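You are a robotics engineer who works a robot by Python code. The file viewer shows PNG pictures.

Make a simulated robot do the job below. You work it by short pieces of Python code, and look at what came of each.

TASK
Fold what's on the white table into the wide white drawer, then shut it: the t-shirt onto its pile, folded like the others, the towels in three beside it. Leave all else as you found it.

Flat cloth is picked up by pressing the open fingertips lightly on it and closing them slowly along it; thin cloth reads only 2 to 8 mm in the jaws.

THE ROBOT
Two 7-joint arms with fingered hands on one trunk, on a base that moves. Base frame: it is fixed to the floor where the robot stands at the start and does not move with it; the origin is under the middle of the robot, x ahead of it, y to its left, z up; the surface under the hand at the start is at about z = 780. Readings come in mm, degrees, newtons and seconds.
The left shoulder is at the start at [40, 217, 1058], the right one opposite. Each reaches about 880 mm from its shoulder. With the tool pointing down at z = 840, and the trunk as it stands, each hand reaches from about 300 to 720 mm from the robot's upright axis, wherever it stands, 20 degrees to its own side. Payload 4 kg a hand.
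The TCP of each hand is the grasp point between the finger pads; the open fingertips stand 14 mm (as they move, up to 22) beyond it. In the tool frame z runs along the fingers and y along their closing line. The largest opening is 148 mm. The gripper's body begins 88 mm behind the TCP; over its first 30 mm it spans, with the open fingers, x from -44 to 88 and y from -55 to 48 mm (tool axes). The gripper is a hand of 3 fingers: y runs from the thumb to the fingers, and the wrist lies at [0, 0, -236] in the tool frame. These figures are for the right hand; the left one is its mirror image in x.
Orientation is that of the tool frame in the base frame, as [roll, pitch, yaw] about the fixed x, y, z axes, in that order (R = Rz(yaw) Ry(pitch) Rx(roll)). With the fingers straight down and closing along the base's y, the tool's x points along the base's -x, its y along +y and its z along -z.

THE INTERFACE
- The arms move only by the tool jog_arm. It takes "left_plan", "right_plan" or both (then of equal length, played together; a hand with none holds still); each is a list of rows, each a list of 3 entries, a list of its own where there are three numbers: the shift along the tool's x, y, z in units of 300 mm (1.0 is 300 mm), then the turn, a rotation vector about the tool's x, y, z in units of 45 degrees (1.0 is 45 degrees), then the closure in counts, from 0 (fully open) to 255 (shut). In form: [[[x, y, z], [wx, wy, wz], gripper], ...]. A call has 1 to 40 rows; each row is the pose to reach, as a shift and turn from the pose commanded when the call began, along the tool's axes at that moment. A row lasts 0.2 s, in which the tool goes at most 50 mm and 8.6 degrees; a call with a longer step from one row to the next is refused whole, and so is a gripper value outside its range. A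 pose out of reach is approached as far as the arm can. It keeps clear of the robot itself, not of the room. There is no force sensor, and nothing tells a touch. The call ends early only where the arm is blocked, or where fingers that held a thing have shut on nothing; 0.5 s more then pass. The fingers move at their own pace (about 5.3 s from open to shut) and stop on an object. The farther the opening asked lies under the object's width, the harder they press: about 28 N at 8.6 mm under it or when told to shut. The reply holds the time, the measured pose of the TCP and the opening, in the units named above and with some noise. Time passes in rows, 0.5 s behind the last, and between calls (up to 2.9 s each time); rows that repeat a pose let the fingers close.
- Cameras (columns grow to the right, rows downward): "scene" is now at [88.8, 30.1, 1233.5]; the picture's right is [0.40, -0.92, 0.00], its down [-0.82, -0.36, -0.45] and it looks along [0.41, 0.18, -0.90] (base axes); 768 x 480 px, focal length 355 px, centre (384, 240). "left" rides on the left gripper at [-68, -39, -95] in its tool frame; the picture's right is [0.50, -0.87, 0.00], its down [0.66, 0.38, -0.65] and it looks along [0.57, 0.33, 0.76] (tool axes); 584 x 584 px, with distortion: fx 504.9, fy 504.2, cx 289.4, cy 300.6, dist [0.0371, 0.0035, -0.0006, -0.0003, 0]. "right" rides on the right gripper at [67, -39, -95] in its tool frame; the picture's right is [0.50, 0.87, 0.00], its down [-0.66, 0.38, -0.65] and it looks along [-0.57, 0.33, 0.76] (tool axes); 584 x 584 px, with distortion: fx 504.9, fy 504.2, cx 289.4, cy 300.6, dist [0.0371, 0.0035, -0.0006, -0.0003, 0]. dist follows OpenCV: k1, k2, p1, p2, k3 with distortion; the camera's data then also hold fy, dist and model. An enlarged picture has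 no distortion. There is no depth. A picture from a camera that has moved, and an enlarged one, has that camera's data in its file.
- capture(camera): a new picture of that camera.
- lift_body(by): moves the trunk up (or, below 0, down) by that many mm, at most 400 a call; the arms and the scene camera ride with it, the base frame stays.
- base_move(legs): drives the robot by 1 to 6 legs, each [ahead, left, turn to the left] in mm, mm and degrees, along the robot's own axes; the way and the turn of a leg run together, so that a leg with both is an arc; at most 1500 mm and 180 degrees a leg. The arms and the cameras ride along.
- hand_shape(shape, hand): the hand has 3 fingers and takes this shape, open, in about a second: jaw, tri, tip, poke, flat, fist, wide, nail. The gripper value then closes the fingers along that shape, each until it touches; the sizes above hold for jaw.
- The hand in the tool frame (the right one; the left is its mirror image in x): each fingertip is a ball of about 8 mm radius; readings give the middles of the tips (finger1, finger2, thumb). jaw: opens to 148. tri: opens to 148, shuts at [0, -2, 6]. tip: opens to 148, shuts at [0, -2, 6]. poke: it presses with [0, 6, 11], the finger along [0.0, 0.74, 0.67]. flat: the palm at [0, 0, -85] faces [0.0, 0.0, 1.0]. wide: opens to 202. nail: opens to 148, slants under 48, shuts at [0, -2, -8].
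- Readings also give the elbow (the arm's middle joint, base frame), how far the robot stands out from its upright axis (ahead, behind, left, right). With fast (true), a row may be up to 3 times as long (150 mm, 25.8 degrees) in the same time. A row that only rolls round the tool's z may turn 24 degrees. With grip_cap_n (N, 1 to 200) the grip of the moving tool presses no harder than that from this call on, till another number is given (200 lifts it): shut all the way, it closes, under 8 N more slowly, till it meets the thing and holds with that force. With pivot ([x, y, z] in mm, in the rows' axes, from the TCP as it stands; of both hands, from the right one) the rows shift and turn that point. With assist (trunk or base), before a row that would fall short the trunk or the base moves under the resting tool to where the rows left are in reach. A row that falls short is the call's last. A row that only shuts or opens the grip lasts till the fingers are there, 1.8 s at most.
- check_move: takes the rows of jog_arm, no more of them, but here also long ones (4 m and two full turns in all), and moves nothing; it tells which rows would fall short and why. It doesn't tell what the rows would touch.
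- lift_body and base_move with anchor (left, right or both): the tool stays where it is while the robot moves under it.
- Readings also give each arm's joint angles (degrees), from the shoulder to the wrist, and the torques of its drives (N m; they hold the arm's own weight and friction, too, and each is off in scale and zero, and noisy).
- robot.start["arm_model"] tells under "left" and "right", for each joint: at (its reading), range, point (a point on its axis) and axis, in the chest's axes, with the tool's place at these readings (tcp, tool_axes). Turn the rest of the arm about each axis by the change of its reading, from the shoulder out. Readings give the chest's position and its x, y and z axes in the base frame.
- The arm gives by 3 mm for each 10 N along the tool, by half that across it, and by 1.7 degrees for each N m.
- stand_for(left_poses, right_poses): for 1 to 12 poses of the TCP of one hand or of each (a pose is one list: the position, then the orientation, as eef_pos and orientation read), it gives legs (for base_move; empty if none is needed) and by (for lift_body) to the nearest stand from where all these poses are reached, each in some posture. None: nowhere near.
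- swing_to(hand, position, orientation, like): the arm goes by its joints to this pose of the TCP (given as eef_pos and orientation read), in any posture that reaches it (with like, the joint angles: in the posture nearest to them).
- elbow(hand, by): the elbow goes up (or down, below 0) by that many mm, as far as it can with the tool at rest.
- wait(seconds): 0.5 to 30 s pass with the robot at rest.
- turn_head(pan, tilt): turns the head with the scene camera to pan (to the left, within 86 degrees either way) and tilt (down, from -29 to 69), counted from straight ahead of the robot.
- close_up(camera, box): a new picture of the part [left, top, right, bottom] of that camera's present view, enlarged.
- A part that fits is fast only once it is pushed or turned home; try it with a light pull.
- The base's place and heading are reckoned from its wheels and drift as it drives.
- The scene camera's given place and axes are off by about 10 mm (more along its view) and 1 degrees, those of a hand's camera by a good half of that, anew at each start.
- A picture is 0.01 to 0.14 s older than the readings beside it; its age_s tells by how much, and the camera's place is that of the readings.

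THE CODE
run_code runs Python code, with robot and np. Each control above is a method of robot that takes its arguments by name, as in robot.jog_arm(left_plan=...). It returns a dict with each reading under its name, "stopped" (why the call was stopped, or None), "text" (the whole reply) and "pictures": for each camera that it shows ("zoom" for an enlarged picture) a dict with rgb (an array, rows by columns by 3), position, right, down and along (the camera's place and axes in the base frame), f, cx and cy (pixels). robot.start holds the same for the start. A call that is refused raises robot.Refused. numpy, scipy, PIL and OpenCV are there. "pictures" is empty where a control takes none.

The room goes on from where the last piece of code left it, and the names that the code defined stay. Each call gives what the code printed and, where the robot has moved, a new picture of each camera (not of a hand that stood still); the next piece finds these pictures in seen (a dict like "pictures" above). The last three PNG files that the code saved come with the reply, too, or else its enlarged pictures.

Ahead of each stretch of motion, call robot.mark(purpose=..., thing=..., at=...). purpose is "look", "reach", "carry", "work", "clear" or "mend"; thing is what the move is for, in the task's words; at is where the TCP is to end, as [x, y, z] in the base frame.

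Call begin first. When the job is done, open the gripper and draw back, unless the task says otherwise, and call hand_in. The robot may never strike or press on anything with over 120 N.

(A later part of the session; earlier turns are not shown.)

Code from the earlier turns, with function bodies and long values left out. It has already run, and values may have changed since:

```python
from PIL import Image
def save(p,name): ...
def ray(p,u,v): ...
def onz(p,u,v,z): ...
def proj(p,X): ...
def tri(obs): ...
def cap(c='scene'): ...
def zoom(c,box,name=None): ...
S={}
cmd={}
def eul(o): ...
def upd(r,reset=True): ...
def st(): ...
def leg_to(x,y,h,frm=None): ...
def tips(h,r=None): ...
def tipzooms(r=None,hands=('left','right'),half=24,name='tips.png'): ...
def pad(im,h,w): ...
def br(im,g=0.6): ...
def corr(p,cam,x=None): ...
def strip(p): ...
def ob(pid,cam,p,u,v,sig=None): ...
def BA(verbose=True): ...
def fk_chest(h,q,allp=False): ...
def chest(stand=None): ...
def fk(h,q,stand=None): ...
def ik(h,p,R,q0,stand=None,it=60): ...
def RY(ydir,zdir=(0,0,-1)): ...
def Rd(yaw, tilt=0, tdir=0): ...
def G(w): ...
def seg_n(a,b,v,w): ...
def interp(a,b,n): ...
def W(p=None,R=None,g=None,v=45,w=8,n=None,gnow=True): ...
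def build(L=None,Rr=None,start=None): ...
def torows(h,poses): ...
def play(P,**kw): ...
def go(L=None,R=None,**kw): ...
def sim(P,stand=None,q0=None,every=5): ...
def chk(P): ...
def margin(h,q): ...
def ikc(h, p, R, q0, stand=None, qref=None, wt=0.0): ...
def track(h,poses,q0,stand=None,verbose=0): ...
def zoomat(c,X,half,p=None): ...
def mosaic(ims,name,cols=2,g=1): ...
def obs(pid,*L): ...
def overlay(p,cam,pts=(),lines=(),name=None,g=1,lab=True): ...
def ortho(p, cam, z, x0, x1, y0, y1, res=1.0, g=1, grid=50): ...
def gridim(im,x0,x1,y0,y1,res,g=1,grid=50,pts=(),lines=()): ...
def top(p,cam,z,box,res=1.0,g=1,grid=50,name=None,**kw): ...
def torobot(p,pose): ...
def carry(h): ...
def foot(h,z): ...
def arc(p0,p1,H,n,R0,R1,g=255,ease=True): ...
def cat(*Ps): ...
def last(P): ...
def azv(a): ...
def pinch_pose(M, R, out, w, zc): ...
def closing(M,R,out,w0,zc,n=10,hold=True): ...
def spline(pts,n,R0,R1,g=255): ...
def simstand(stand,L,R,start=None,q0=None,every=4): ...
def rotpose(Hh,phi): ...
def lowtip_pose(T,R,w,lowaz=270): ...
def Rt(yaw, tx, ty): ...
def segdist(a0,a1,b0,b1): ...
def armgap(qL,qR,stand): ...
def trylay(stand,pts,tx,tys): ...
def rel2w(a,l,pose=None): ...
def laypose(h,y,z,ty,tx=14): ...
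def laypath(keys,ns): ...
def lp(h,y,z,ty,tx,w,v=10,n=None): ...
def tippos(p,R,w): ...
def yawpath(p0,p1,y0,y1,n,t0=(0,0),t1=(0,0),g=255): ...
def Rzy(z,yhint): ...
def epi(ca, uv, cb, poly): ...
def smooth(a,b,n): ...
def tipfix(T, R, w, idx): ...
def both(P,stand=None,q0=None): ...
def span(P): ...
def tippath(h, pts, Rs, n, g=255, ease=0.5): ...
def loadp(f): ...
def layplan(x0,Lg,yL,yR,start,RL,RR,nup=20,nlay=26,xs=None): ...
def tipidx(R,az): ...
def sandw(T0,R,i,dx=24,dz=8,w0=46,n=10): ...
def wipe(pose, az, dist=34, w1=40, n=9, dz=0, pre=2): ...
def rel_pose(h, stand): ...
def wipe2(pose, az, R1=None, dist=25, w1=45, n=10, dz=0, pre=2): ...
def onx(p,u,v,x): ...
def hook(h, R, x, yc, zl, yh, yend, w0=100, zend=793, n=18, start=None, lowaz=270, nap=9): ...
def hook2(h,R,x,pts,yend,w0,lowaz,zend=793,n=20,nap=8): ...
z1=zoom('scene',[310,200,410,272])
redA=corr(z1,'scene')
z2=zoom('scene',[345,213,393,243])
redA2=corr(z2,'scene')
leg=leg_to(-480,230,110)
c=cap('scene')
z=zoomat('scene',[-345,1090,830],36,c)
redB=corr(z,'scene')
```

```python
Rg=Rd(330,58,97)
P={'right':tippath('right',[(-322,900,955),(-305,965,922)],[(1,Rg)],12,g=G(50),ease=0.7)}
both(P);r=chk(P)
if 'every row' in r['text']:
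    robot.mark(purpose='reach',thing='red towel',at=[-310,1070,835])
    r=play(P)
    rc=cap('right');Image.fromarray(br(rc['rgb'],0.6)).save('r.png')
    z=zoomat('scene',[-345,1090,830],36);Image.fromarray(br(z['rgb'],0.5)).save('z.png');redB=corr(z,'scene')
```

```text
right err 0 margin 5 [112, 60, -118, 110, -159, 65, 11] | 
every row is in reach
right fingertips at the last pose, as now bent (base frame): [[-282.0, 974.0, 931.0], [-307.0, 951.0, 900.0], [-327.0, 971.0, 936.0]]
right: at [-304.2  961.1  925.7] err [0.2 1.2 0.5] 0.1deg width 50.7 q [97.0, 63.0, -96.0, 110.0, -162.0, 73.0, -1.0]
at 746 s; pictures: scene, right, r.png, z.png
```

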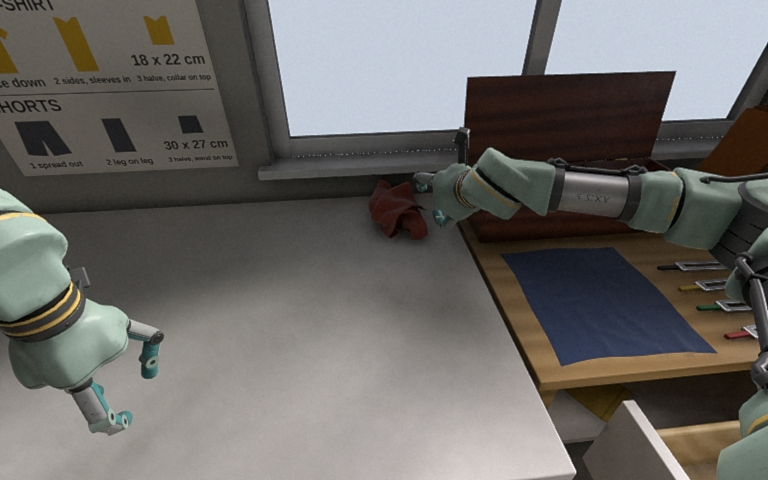

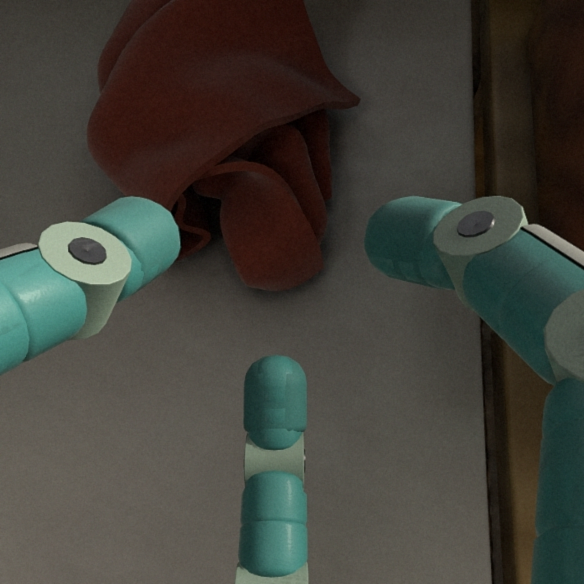

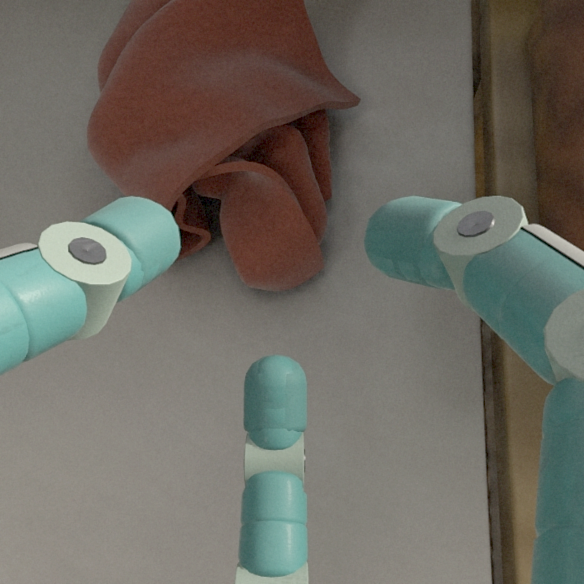

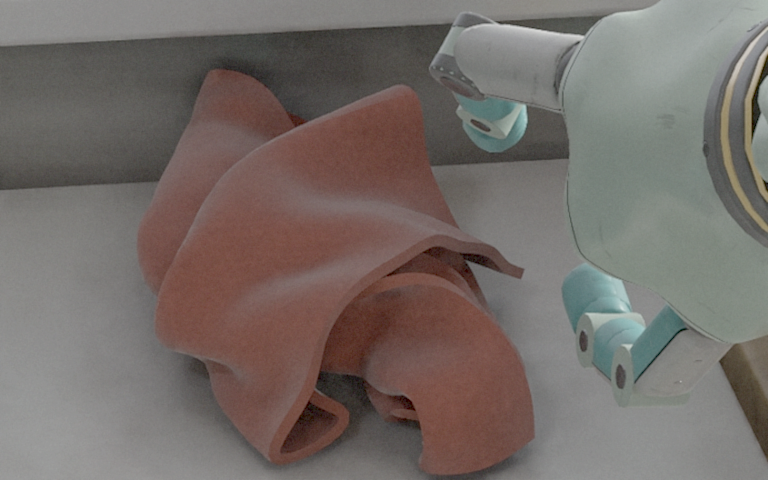

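```python
zr=zoom('right',[190,0,390,200]);Image.fromarray(br(zr['rgb'],0.5)).save('r.png');zrc=corr(zr,'right');print(zr['rgb'].shape)
rcc=corr(rc,'right')
X,e=tri([(redB,522,273),(rcc,359,100)]);print('corner',X.round(1),e)
hemB=[(522,273),(490,252),(435,240),(400,256),(350,292),(325,340)]
for uv in [(345,103),(325,103),(300,113),(280,122),(250,137),(220,160)]:
    print('hem1',uv,*[np.round(a,1) for a in epi(rcc,uv,redB,hemB)])
for uv in [(342,86),(325,62),(312,30)]:
    print('hem2',uv,*[np.round(a,1) for a in epi(rcc,uv,redB,[(522,273),(470,258),(450,220),(430,160),(420,100)])])
for uv in [(215,170),(240,163),(270,170),(295,195)]:
    print('lump',uv,*[np.round(a,1) for a in epi(rcc,uv,redB,[(355,295),(400,275),(440,278),(480,305),(520,360)])])
```

```text
(584, 584, 3)
corner [-284.9 1130.3  789.5] [1.0, 1.0]
hem1 (345, 103) [-293.5 1120.6  800.3] 0.4
hem1 (325, 103) [-304.  1112.5  811. ] 0.5
hem1 (300, 113) [-315.7 1097.8  822.4] 0.3
hem1 (280, 122) [-324.1 1086.1  831.3] 0.5
hem1 (250, 137) [-336.9 1073.4  837.4] 0.3
hem1 (220, 160) [-349.4 1059.2  840.1] 0.2
hem2 (342, 86) [-296.1 1142.7  787.4] 0.6
hem2 (325, 62) [-306.3 1151.6  797. ] 0.3
hem2 (312, 30) [-313.1 1157.   815. ] 0.1
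lump (215, 170) [-354.  1059.1  831.6] 0.1
lump (240, 163) [-341.5 1061.9  833.4] 0.1
lump (270, 170) [-327.4 1060.5  829.4] 0.8
lump (295, 195) [-315.4 1051.2  822.1] 0.3
at 746 s; pictures: r.png
```

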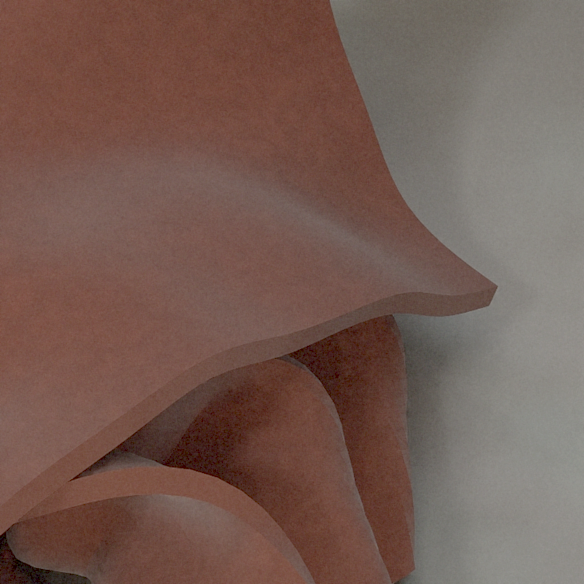

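```python
p,R=np.array(S['right_eef_pos']),eul(S['right_orientation'])
print(S['right_fingertips'])
def inplane(uv,i,off):
    t=np.array(S['right_fingertips'][i],float);e=np.array([t[0],t[1],0]);e/=np.linalg.norm(e);n=np.cross([0,0,1],e)
    o,d=ray(rcc,*uv);o=R.inv().apply(o-p);d=R.inv().apply(d)
    if n@o<0:n=-n
    s=(off-n@o)/(n@d);X=o+s*d;return np.round([X@e,X[2]],1)
print('tip',inplane((392,237),0,0),inplane((392,237),2,0))
for i in (0,2):
    print(i,'distal',inplane((475,225),i,11),'mid',inplane((590,330),i,13))
sc=corr(cap('scene'),'scene')
zb=zoom('scene',[430,130,590,260]);Image.fromarray(br(zb['rgb'],0.5)).save('z.png');zbc=corr(zb,'scene')
print('box from hand cam',[onz(rcc,u,v,780).round() for u,v in [(478,100),(485,400),(535,100),(540,180)]])
```

```text
[[29.8, 17.0, 5.5], [-28.0, 16.2, 6.4], [-0.2, -32.9, 5.5]]
tip [31.6 12. ] [-47.3  71.2]
0 distal [ 48.5 -11.1] mid [ 54.8 -43.1]
2 distal [-87.   95.7] mid [-126.    50.2]
box from hand cam [array([-216., 1137.,  780.]), array([-220.,  962.,  780.]), array([-185., 1135.,  780.]), array([-186., 1084.,  780.])]
at 746 s; pictures: z.png
```

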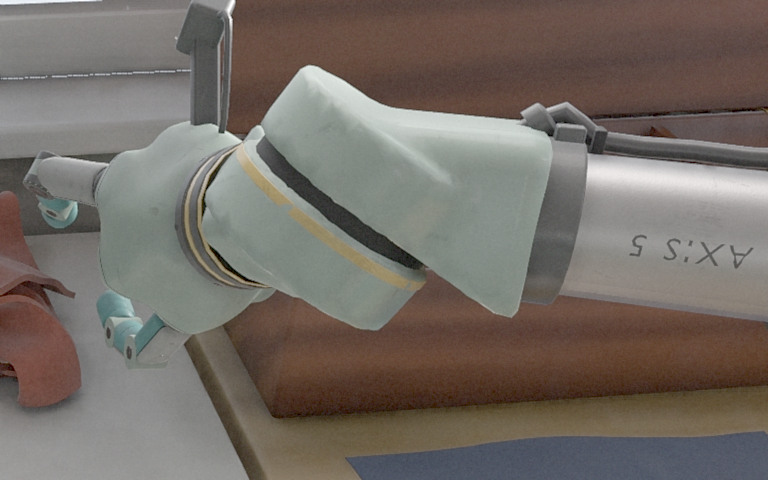

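```python
Rg=Rd(323,50,112);iL=tipidx(Rg,263);w0=42
def tcpL(L,w=w0,R=Rg): return tipfix(L,R,w,iL)
mid=lambda L: tcpL(L)+Rg.apply([0,0,6])
P={'right':tippath('right',[mid([-298,1030,862]),mid([-293,1082,820]),mid([-291,1102,797])],[(0.8,Rg),(1,Rg)],12,g=G(w0),ease=0.8)}
Pall={'right':P['right']+[(tcpL([-299,1121,793.5]),Rg,G(w0))]}
both(Pall);r=chk(Pall)
print(tippos(Pall['right'][-1][0],Rg,w0).round())
```

```text
right err 0 margin 5 [84, 34, -95, 26, -78, 39, -64] | 
every row is in reach
right fingertips at the last pose, as now bent (base frame): [[-261.0, 1155.0, 814.0], [-300.0, 1120.0, 792.0], [-315.0, 1153.0, 836.0]]
[[-265. 1153.  814.]
 [-299. 1121.  794.]
 [-312. 1151.  833.]]
at 746 s; pictures: scene
```

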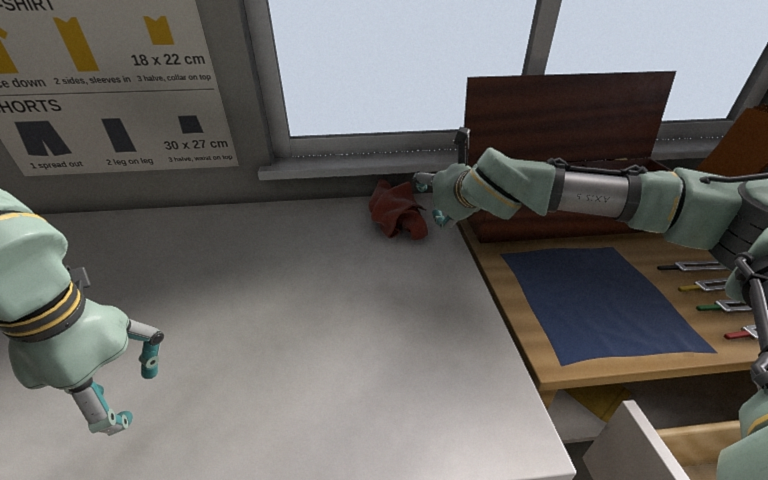

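```python
robot.mark(purpose='reach',thing='red towel',at=list(Pall['right'][-1][0].round()))
r=play(P)
print(tips('right').round())
rc2=cap('right');Image.fromarray(br(rc2['rgb'],0.55)).save('r.png')
z=zoomat('scene',[-310,1110,830],30);Image.fromarray(br(z['rgb'],0.5)).save('z.png')
```

```text
right: at [-282.6 1119.6  821.7] err [-0.4  1.1  1.1] 0.3deg width 42.5 q [82.0, 43.0, -86.0, 45.0, -100.0, 40.0, -47.0]
[[-258. 1135.  818.]
 [-292. 1103.  799.]
 [-303. 1133.  837.]]
at 750 s; pictures: scene, right, r.png, z.png
```

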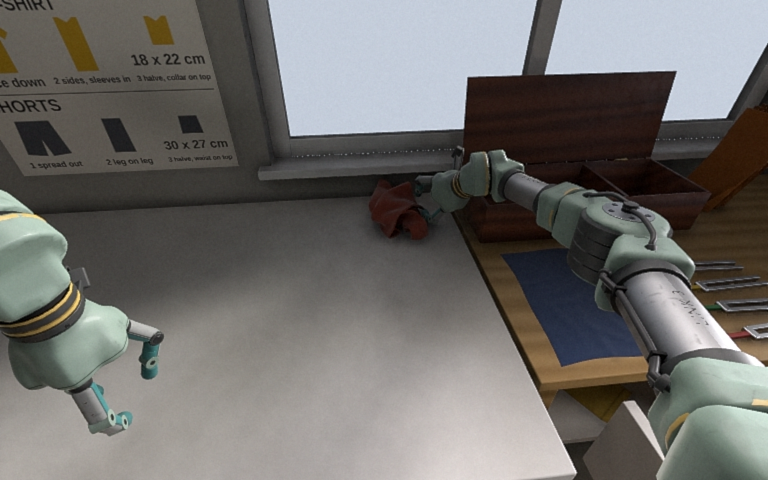

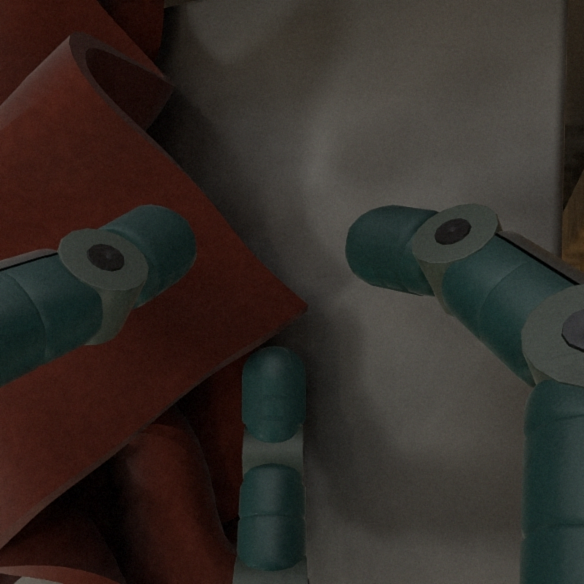

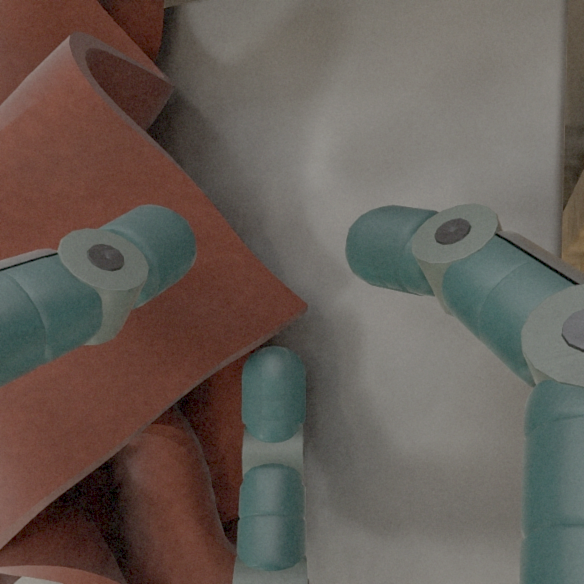

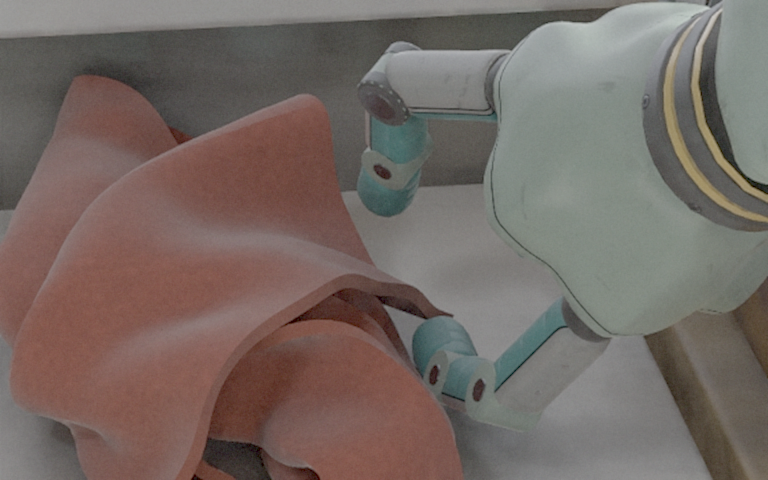

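```python
rc2c=corr(rc2,'right');zc=corr(z,'scene')
print(tri([(rcc,359,100),(rc2c,306,309)]),tri([(zc,452,317),(rc2c,306,309)]))
for uv in [(285,324),(262,341),(240,357),(215,374),(170,408)]:
    print('hem1',uv,*[np.round(a,1) for a in epi(rc2c,uv,zc,[(452,317),(430,305),(410,290),(350,281),(300,305),(250,340)])])
for uv in [(280,283),(250,250),(210,200),(150,140)]:
    print('hem2',uv,*[np.round(a,1) for a in epi(rc2c,uv,rcc,[(359,100),(342,86),(325,62),(312,30),(303,0)])])
```

```text
(array([-285.2, 1124.2,  797.5]), [0.7, 0.7]) (array([-285.5, 1123.9,  794.1]), [0.3, 0.3])
hem1 (285, 324) [-289.9 1119.2  799.6] 0.8
hem1 (262, 341) [-294.4 1114.1  804.8] 0.5
hem1 (240, 357) [-298.3 1109.5  810.2] 1.0
hem1 (215, 374) [-302.8 1104.8  815.2] 0.8
hem1 (170, 408) [-310.9 1096.   822.8] 1.1
hem2 (280, 283) [-293.  1131.4  797.5] 0.3
hem2 (250, 250) [-301.7 1140.8  800.9] 0.4
hem2 (210, 200) [-310.5 1153.8  810.4] 0.4
hem2 (150, 140) [-318.4 1165.2  828.3] 3.0
at 750 s; pictures: none, as the robot has not moved
```

```python
rows=[(tcpL(L),Rg,G(w0)) for L in [(-294,1108,795),(-298,1114,794.5),(-302,1119,795)]]
L0=np.array([-302,1119,795.]);L1=np.array([-306,1123,801.])
n=9
for k in range(1,n+1):
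    t=k/n;w=w0*(1-t);rows.append((tcpL(L0+(L1-L0)*t,min(w0,w+7)),Rg,G(w)))
rows+=[rows[-1]]*3
print(rows[-1][0].round(1))
robot.mark(purpose='reach',thing='red towel',at=list(rows[-1][0].round()))
r=play({'right':rows},grip_cap_n=22)
print(tips('right').round())
rc3=cap('right');Image.fromarray(br(rc3['rgb'],0.55)).save('r.png')
z=zoomat('scene',[-310,1110,830],30);Image.fromarray(br(z['rgb'],0.5)).save('z.png')
```

```text
[-301.4 1127.2  812.9]
right: at [-301.8 1128.8  813.8] err [-0.4  1.6  0.9] 0.3deg width 3.3 q [81.0, 39.0, -85.0, 39.0, -98.0, 40.0, -49.0]
[[-299. 1133.  812.]
 [-304. 1127.  804.]
 [-309. 1135.  816.]]
at 754 s; pictures: scene, right, r.png, z.png
```

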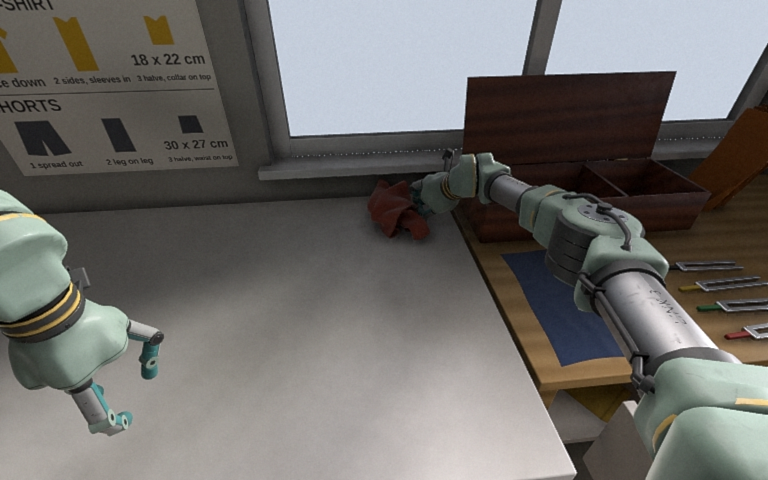

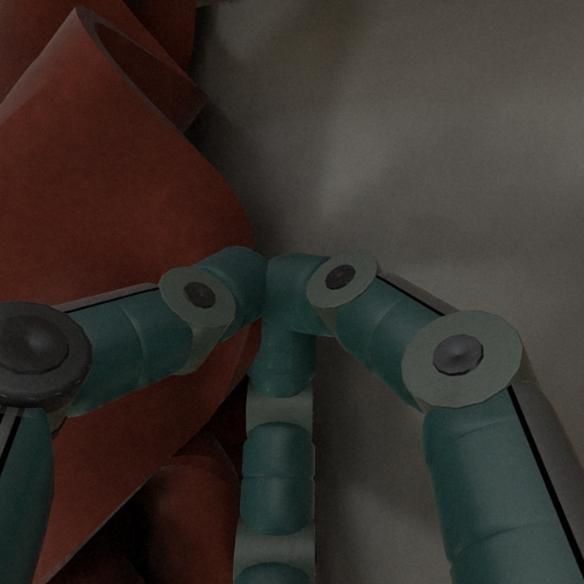

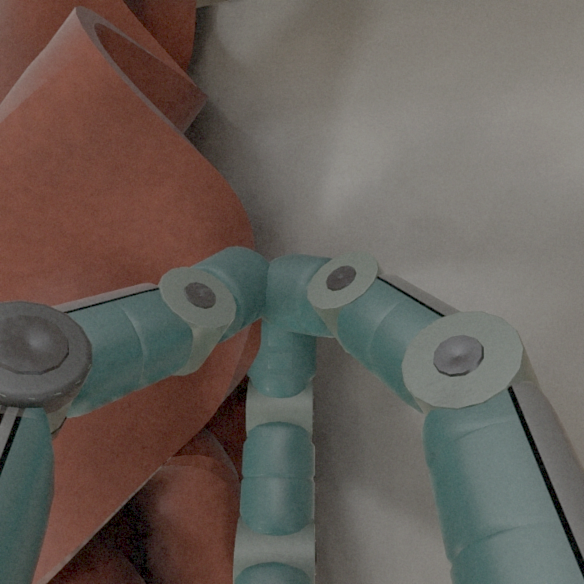

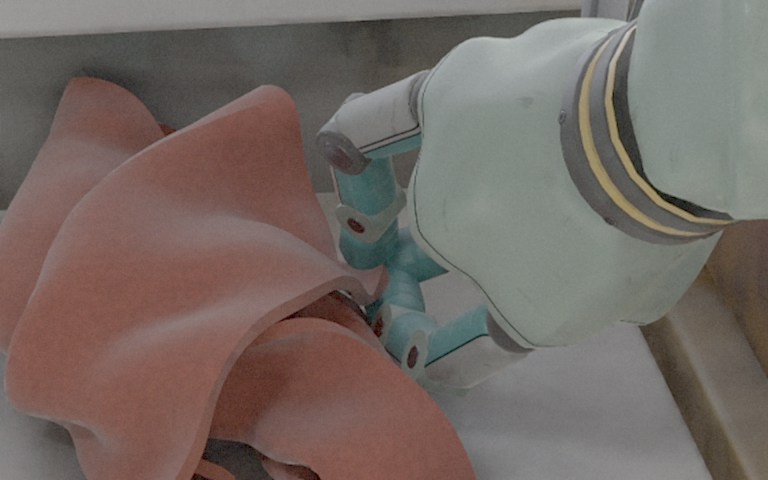

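```python
a=zoom('right',[190,220,350,380]);b=zoomat('scene',[-304,1129,811],12)
mosaic([a,b],'z.png',g=0.45);print(S['right_fingertips'],S['right_joint torques'])
```

```text
cell 768 584
[[3.6, 1.6, 3.6], [-6.6, 5.7, 5.5], [0.1, -8.1, 4.4]] [20.43, 1.62, 6.27, -1.71, -0.14, -0.67, 0.19]
at 754 s; pictures: z.png
```

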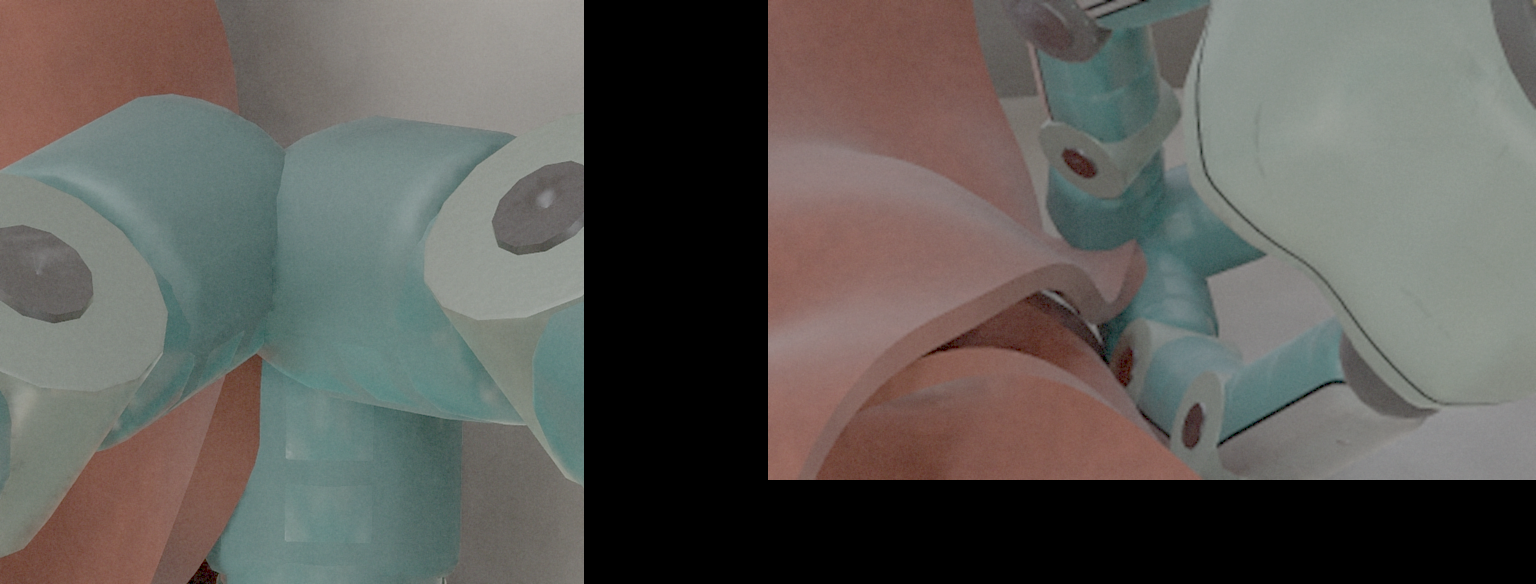

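```python
p0,R0=cmd['right'];t0=p0+R0.apply([0,0,6])
rows=tippath('right',[t0+[-2,-8,20],t0+[-8,-25,55]],[(1,R0)],5,ease=0.5)
robot.mark(purpose='carry',thing='red towel',at=[-620,600,1300])
r=play({'right':rows})
a=cap('right');b=zoomat('scene',t0+[-8,-25,30],26)
mosaic([a,b],'z.png',g=0.5);print(S['right_fingertips'])
```

```text
right: at [-310.1 1102.4  868.7] err [-0.7  0.2  0.8] 0.3deg width 3.3 q [88.0, 46.0, -91.0, 57.0, -110.0, 44.0, -32.0]
cell 768 584
[[3.6, 1.6, 3.6], [-6.6, 5.7, 5.5], [0.1, -8.1, 4.4]]
at 755 s; pictures: scene, right, z.png
```

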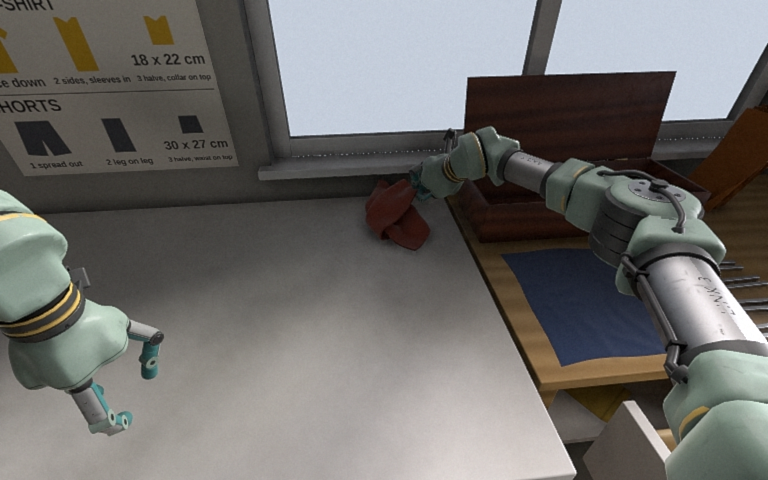

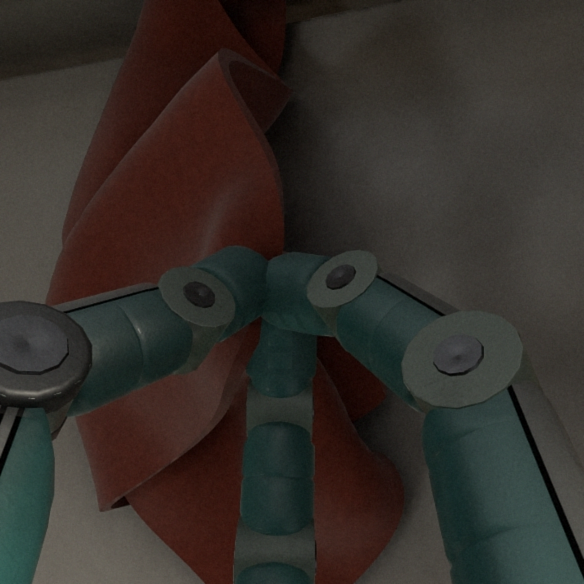

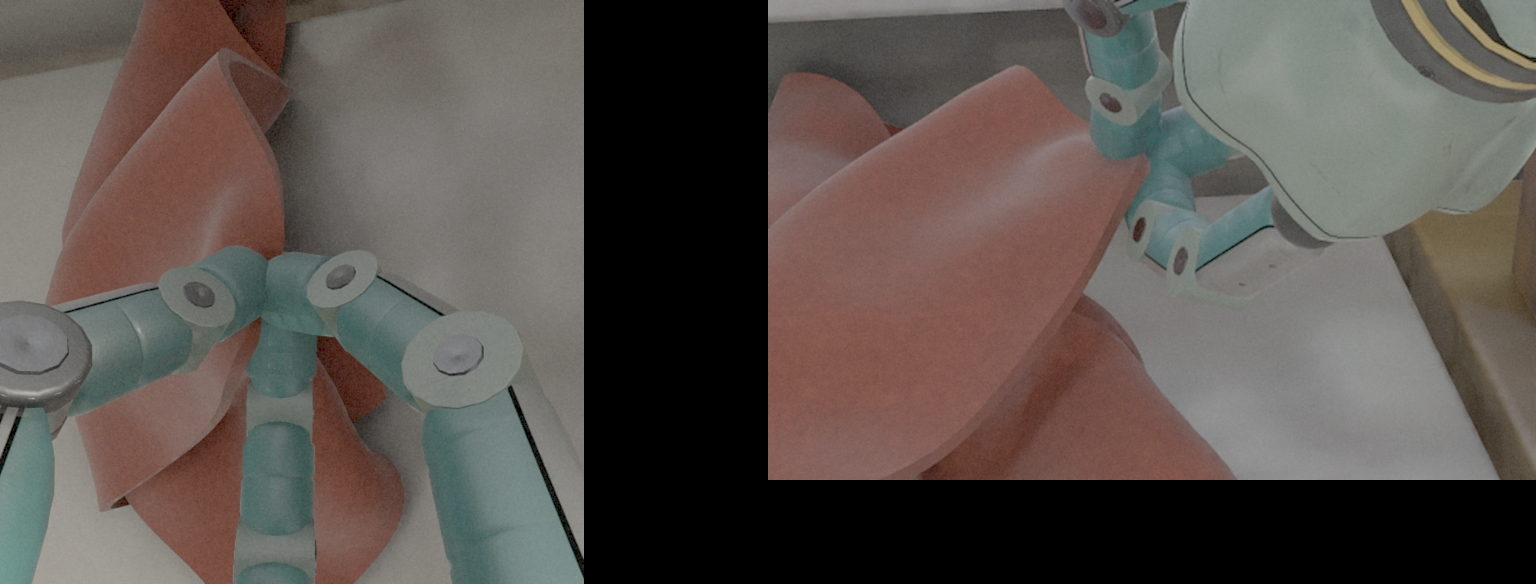

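```python
R1=Rd(323,28,110)
P={'right':tippath('right',[(-345,1030,950),(-420,870,1055),(-506,690,1108)],[(1,R1)],22,ease=0.6)}
both(P);r=chk(P)
if 'every row' in r['text']:
    robot.mark(purpose='carry',thing='red towel',at=[-590,490,1325])
    r=play(P)
    if not r.get('stopped'):
        r=upd(robot.lift_body(by=212));print(S['right_eef_pos'],S['right_fingertips'],S['chest position'])
        c=cap('scene')
```

```text
right err 0 margin 32 [135, 31, -91, 112, -110, 111, 9] | 
every row is in reach
right fingertips at the last pose, as now bent (base frame): [[-502.0, 691.0, 1110.0], [-505.0, 682.0, 1105.0], [-512.0, 694.0, 1112.0]]
right: at [-505.5  687.9 1112.7] err [-0.5  0.5 -0.6] 0.4deg width 3.3 q [135.0, 32.0, -91.0, 112.0, -109.0, 111.0, 9.0]
[-505.0, 688.5, 1323.6] [[3.6, 1.6, 3.6], [-6.6, 5.7, 5.5], [0.1, -8.1, 4.4]] [-481.2, 238.2, 1250.9]
at 764 s; pictures: scene, right, left
```

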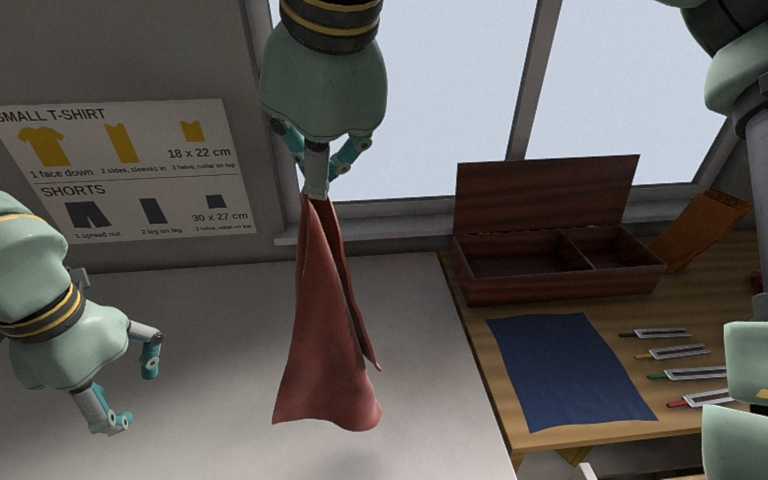

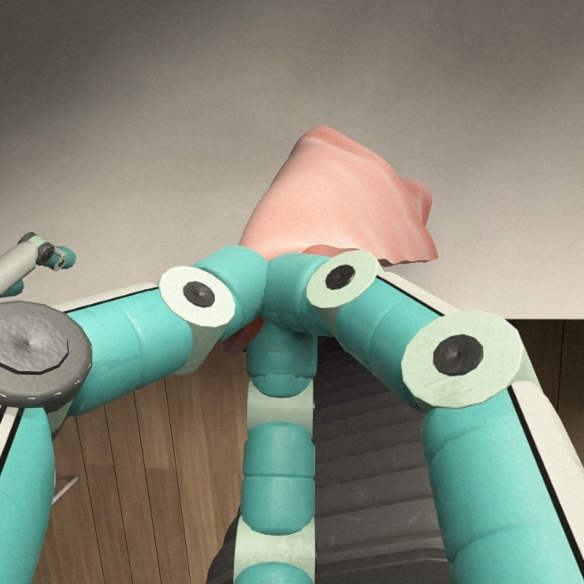

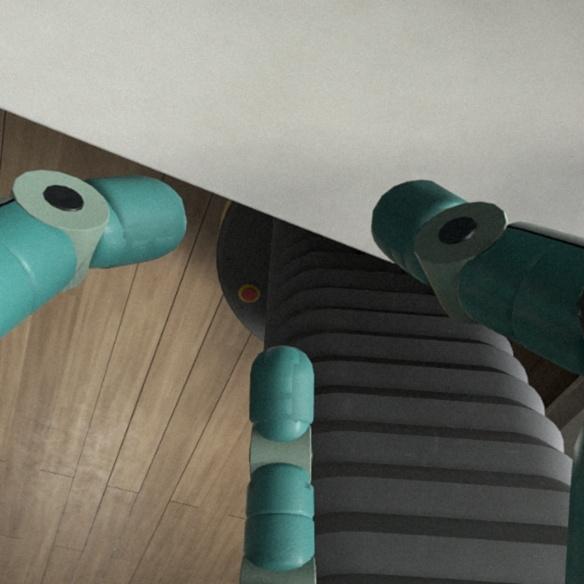

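```python
leg=leg_to(-700,50,90);print(leg)
robot.mark(purpose='carry',thing='red towel',at=[-590,490,1325])
r=upd(robot.base_move(legs=[leg]))
r=upd(robot.turn_head(pan=-6,tilt=42),reset=False)
print(S['robot x, y, heading'],S['left_eef_pos'],S['right_eef_pos'],S['chest position'],S['right_fingertips'])
c=cap('scene')
t0=np.array(S['right_eef_pos'])
z=zoomat('scene',t0+[0,0,-250],150,c);Image.fromarray(br(z['rgb'],0.6)).save('z.png')
```

```text
[-149.65199481357823, 247.1307648706563, -17.400000000000006]
[-706.4, 44.9, 90.8] [-865.6, 514.9, 1076.7] [-598.1, 487.4, 1324.2] [-703.7, 49.4, 1250.9] [[3.7, 0.9, 4.4], [-5.6, 6.2, 5.0], [0.1, -8.1, 4.4]]
at 768 s; pictures: scene, right, left, z.png
```

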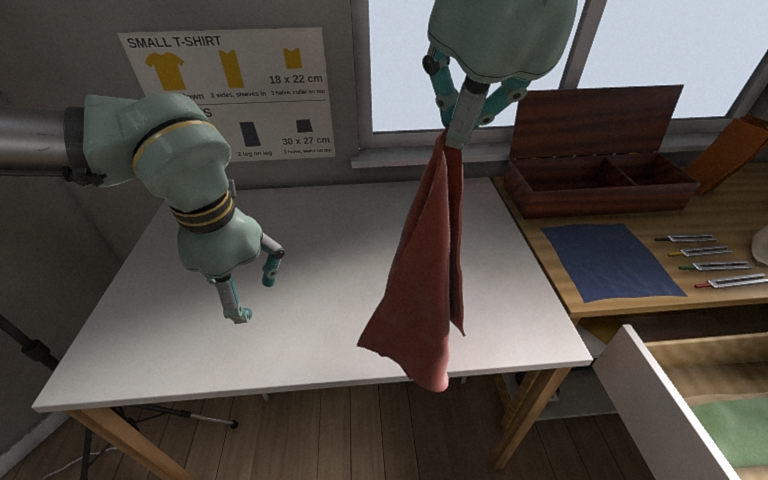

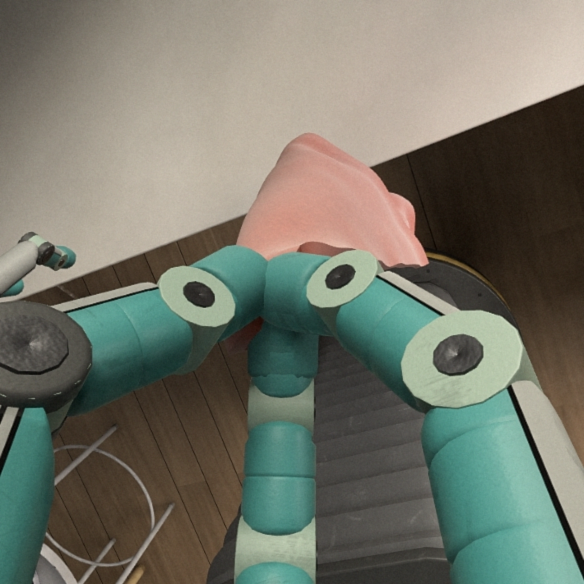

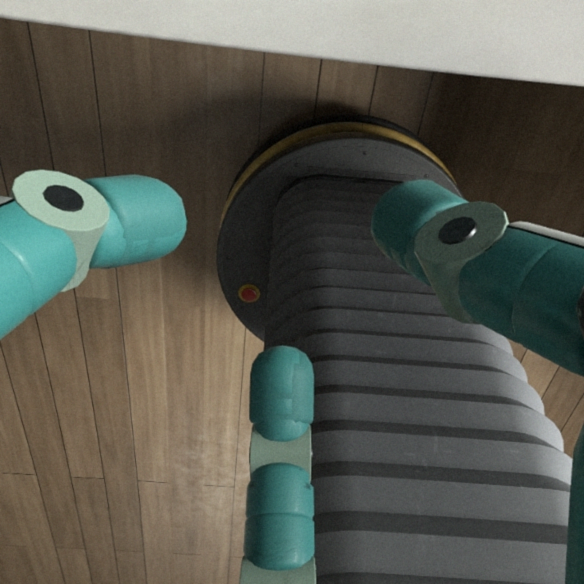

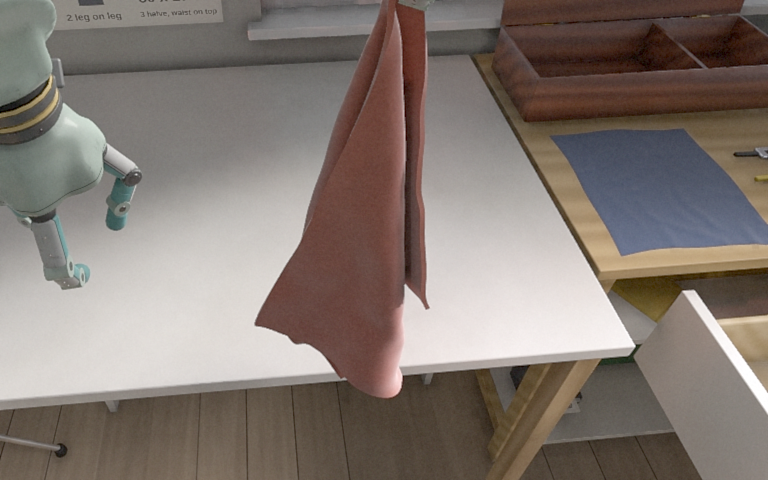

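```python
c=cap('scene');rc=cap('right')
z=zoom('scene',[320,270,512,400]);zc=corr(z,'scene');rcc=corr(rc,'right')
zr=zoom('right',[200,110,460,370]);zrc=corr(zr,'right')
mosaic([z,zr],'z.png',g=0.7)
```

```text
cell 768 584
at 772 s; pictures: z.png
```

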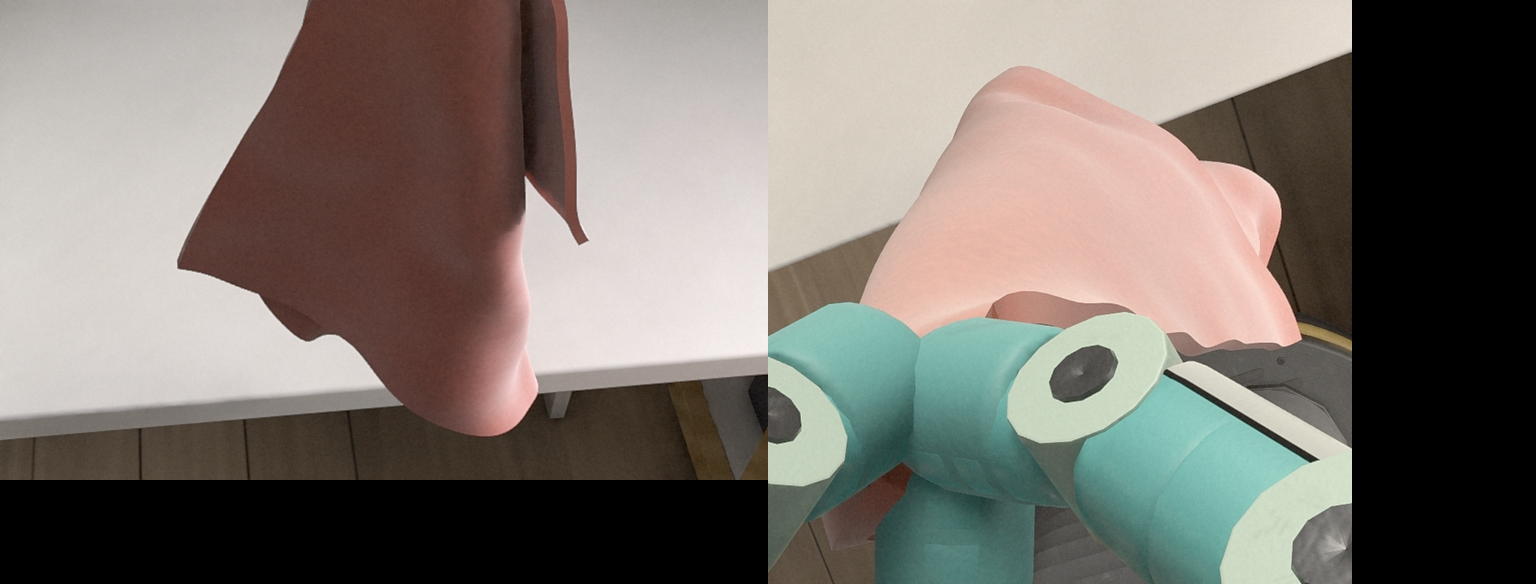

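```python
T=np.array(S['right_eef_pos'])+eul(S['right_orientation']).apply([0,0,6])
for n_,a,b in [('right',(584,243),(531,344)),('left',(178,266),(63,547))]:
    X,e=tri([(zc,*a),(zrc,*b)]);print(n_,X.round(),e,'dist',np.linalg.norm(X-T).round())
print(T.round())
zt=zoomat('scene',T+[0,0,-40],50);Image.fromarray(br(zt['rgb'],0.55)).save('z.png')
```

```text
right [-560.  433. 1046.] [0.1, 0.1] dist 282.0
left [-717.  417. 1087.] [10.8, 10.8] dist 271.0
[-598.  490. 1319.]
at 775 s; pictures: z.png
```

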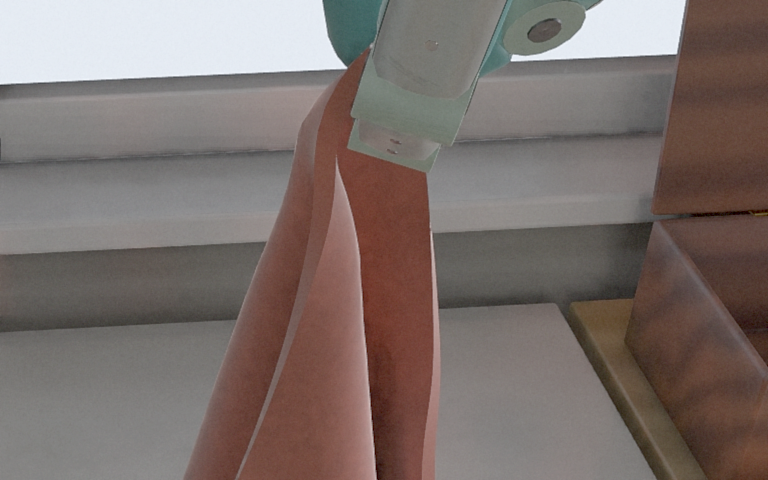

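```python
RR1=Rd(200,30,140);RL1=Rd(266,56,-4)
P={'right':tippath('right',[(-588,492,1321)],[(1,RR1)],22,ease=0.6),
   'left':tippath('left',[(-820,480,1085),(-765,462,1100)],[(1,RL1)],22,g=G(52),ease=0.6)}
both(P);r=chk(P)
if 'every row' in r['text']:
    robot.mark(purpose='reach',thing='red towel',at=[-660,462,1060])
    r=play(P)
    r=robot.wait(seconds=2)
    c=cap('scene');T=np.array(S['right_eef_pos'])
    z=zoomat('scene',T+[-40,0,-260],110,c);zc=corr(z,'scene');lc_=cap('left');rc=cap('right')
    mosaic([z,lc_],'z.png',g=0.65)
```

```text
right err 0 margin 33 [118, 42, -72, 109, -104, 108, 111] | left err 0 margin 28 [86, 53, -88, 116, -68, 52, 28] | gap 291
every row is in reach
left fingertips at the last pose, as now bent (base frame): [[-783.0, 445.0, 1076.0], [-750.0, 444.0, 1124.0], [-763.0, 494.0, 1100.0]]
right fingertips at the last pose, as now bent (base frame): [[-588.0, 486.0, 1322.0], [-595.0, 492.0, 1326.0], [-581.0, 493.0, 1320.0]]
right: at [-586.3  489.6 1326.8] err [-0.6 -0.5  0.6] 0.3deg width 3.0 q [119.0, 43.0, -72.0, 109.0, -103.0, 108.0, 111.0]
left: at [-770.7  461.9 1103.5] err [-0.7 -0.4  0.1] 0.1deg width 52.2 q [89.0, 54.0, -91.0, 118.0, -67.0, 50.0, 28.0]
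cell 768 584
at 784 s; pictures: scene, right, left, z.png
```

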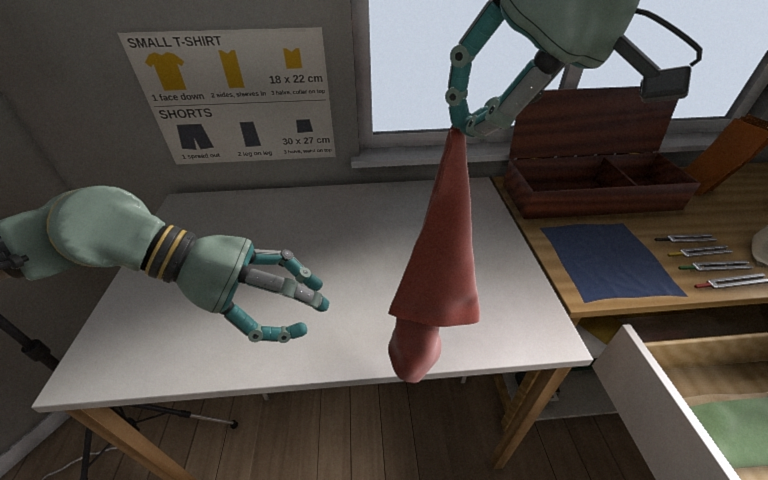

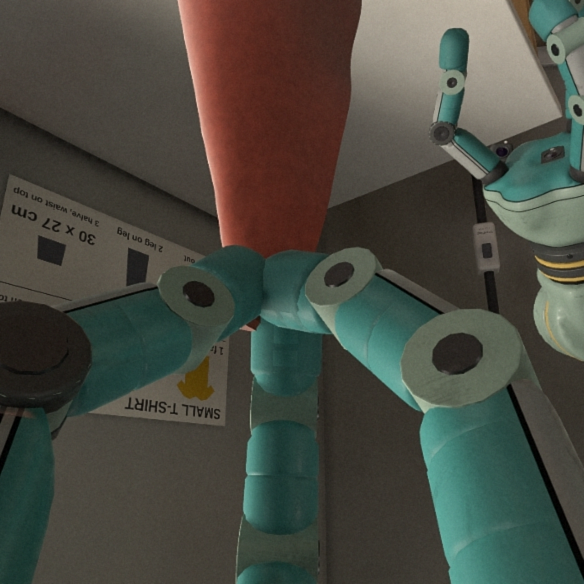

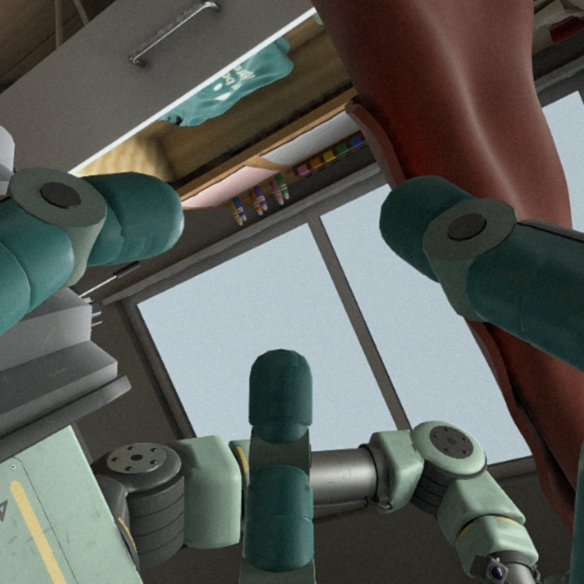

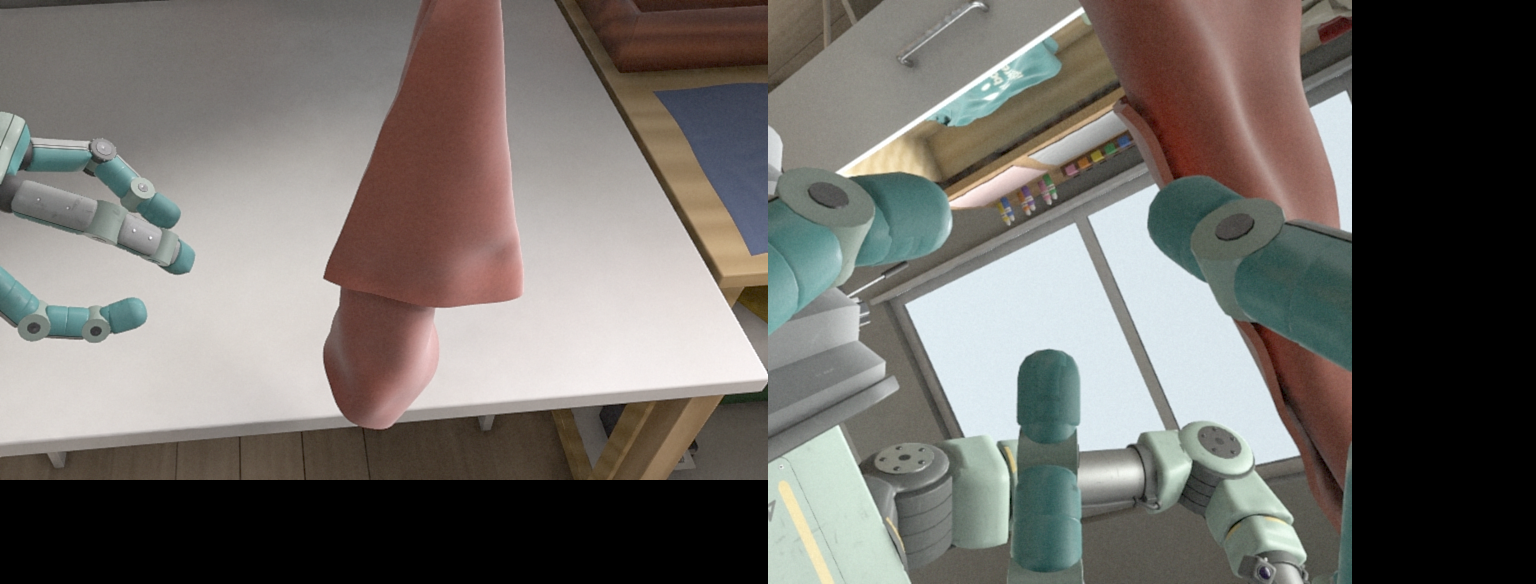

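```python
z=zoom('scene',[370,270,466,330]);zc=corr(z,'scene');zl=zoom('left',[290,30,480,220]);zlc=corr(zl,'left');lc_=cap('left');lcc=corr(lc_,'left')
mosaic([z,zl],'z.png',g=0.55)
```

```text
cell 768 584
at 784 s; pictures: z.png
```

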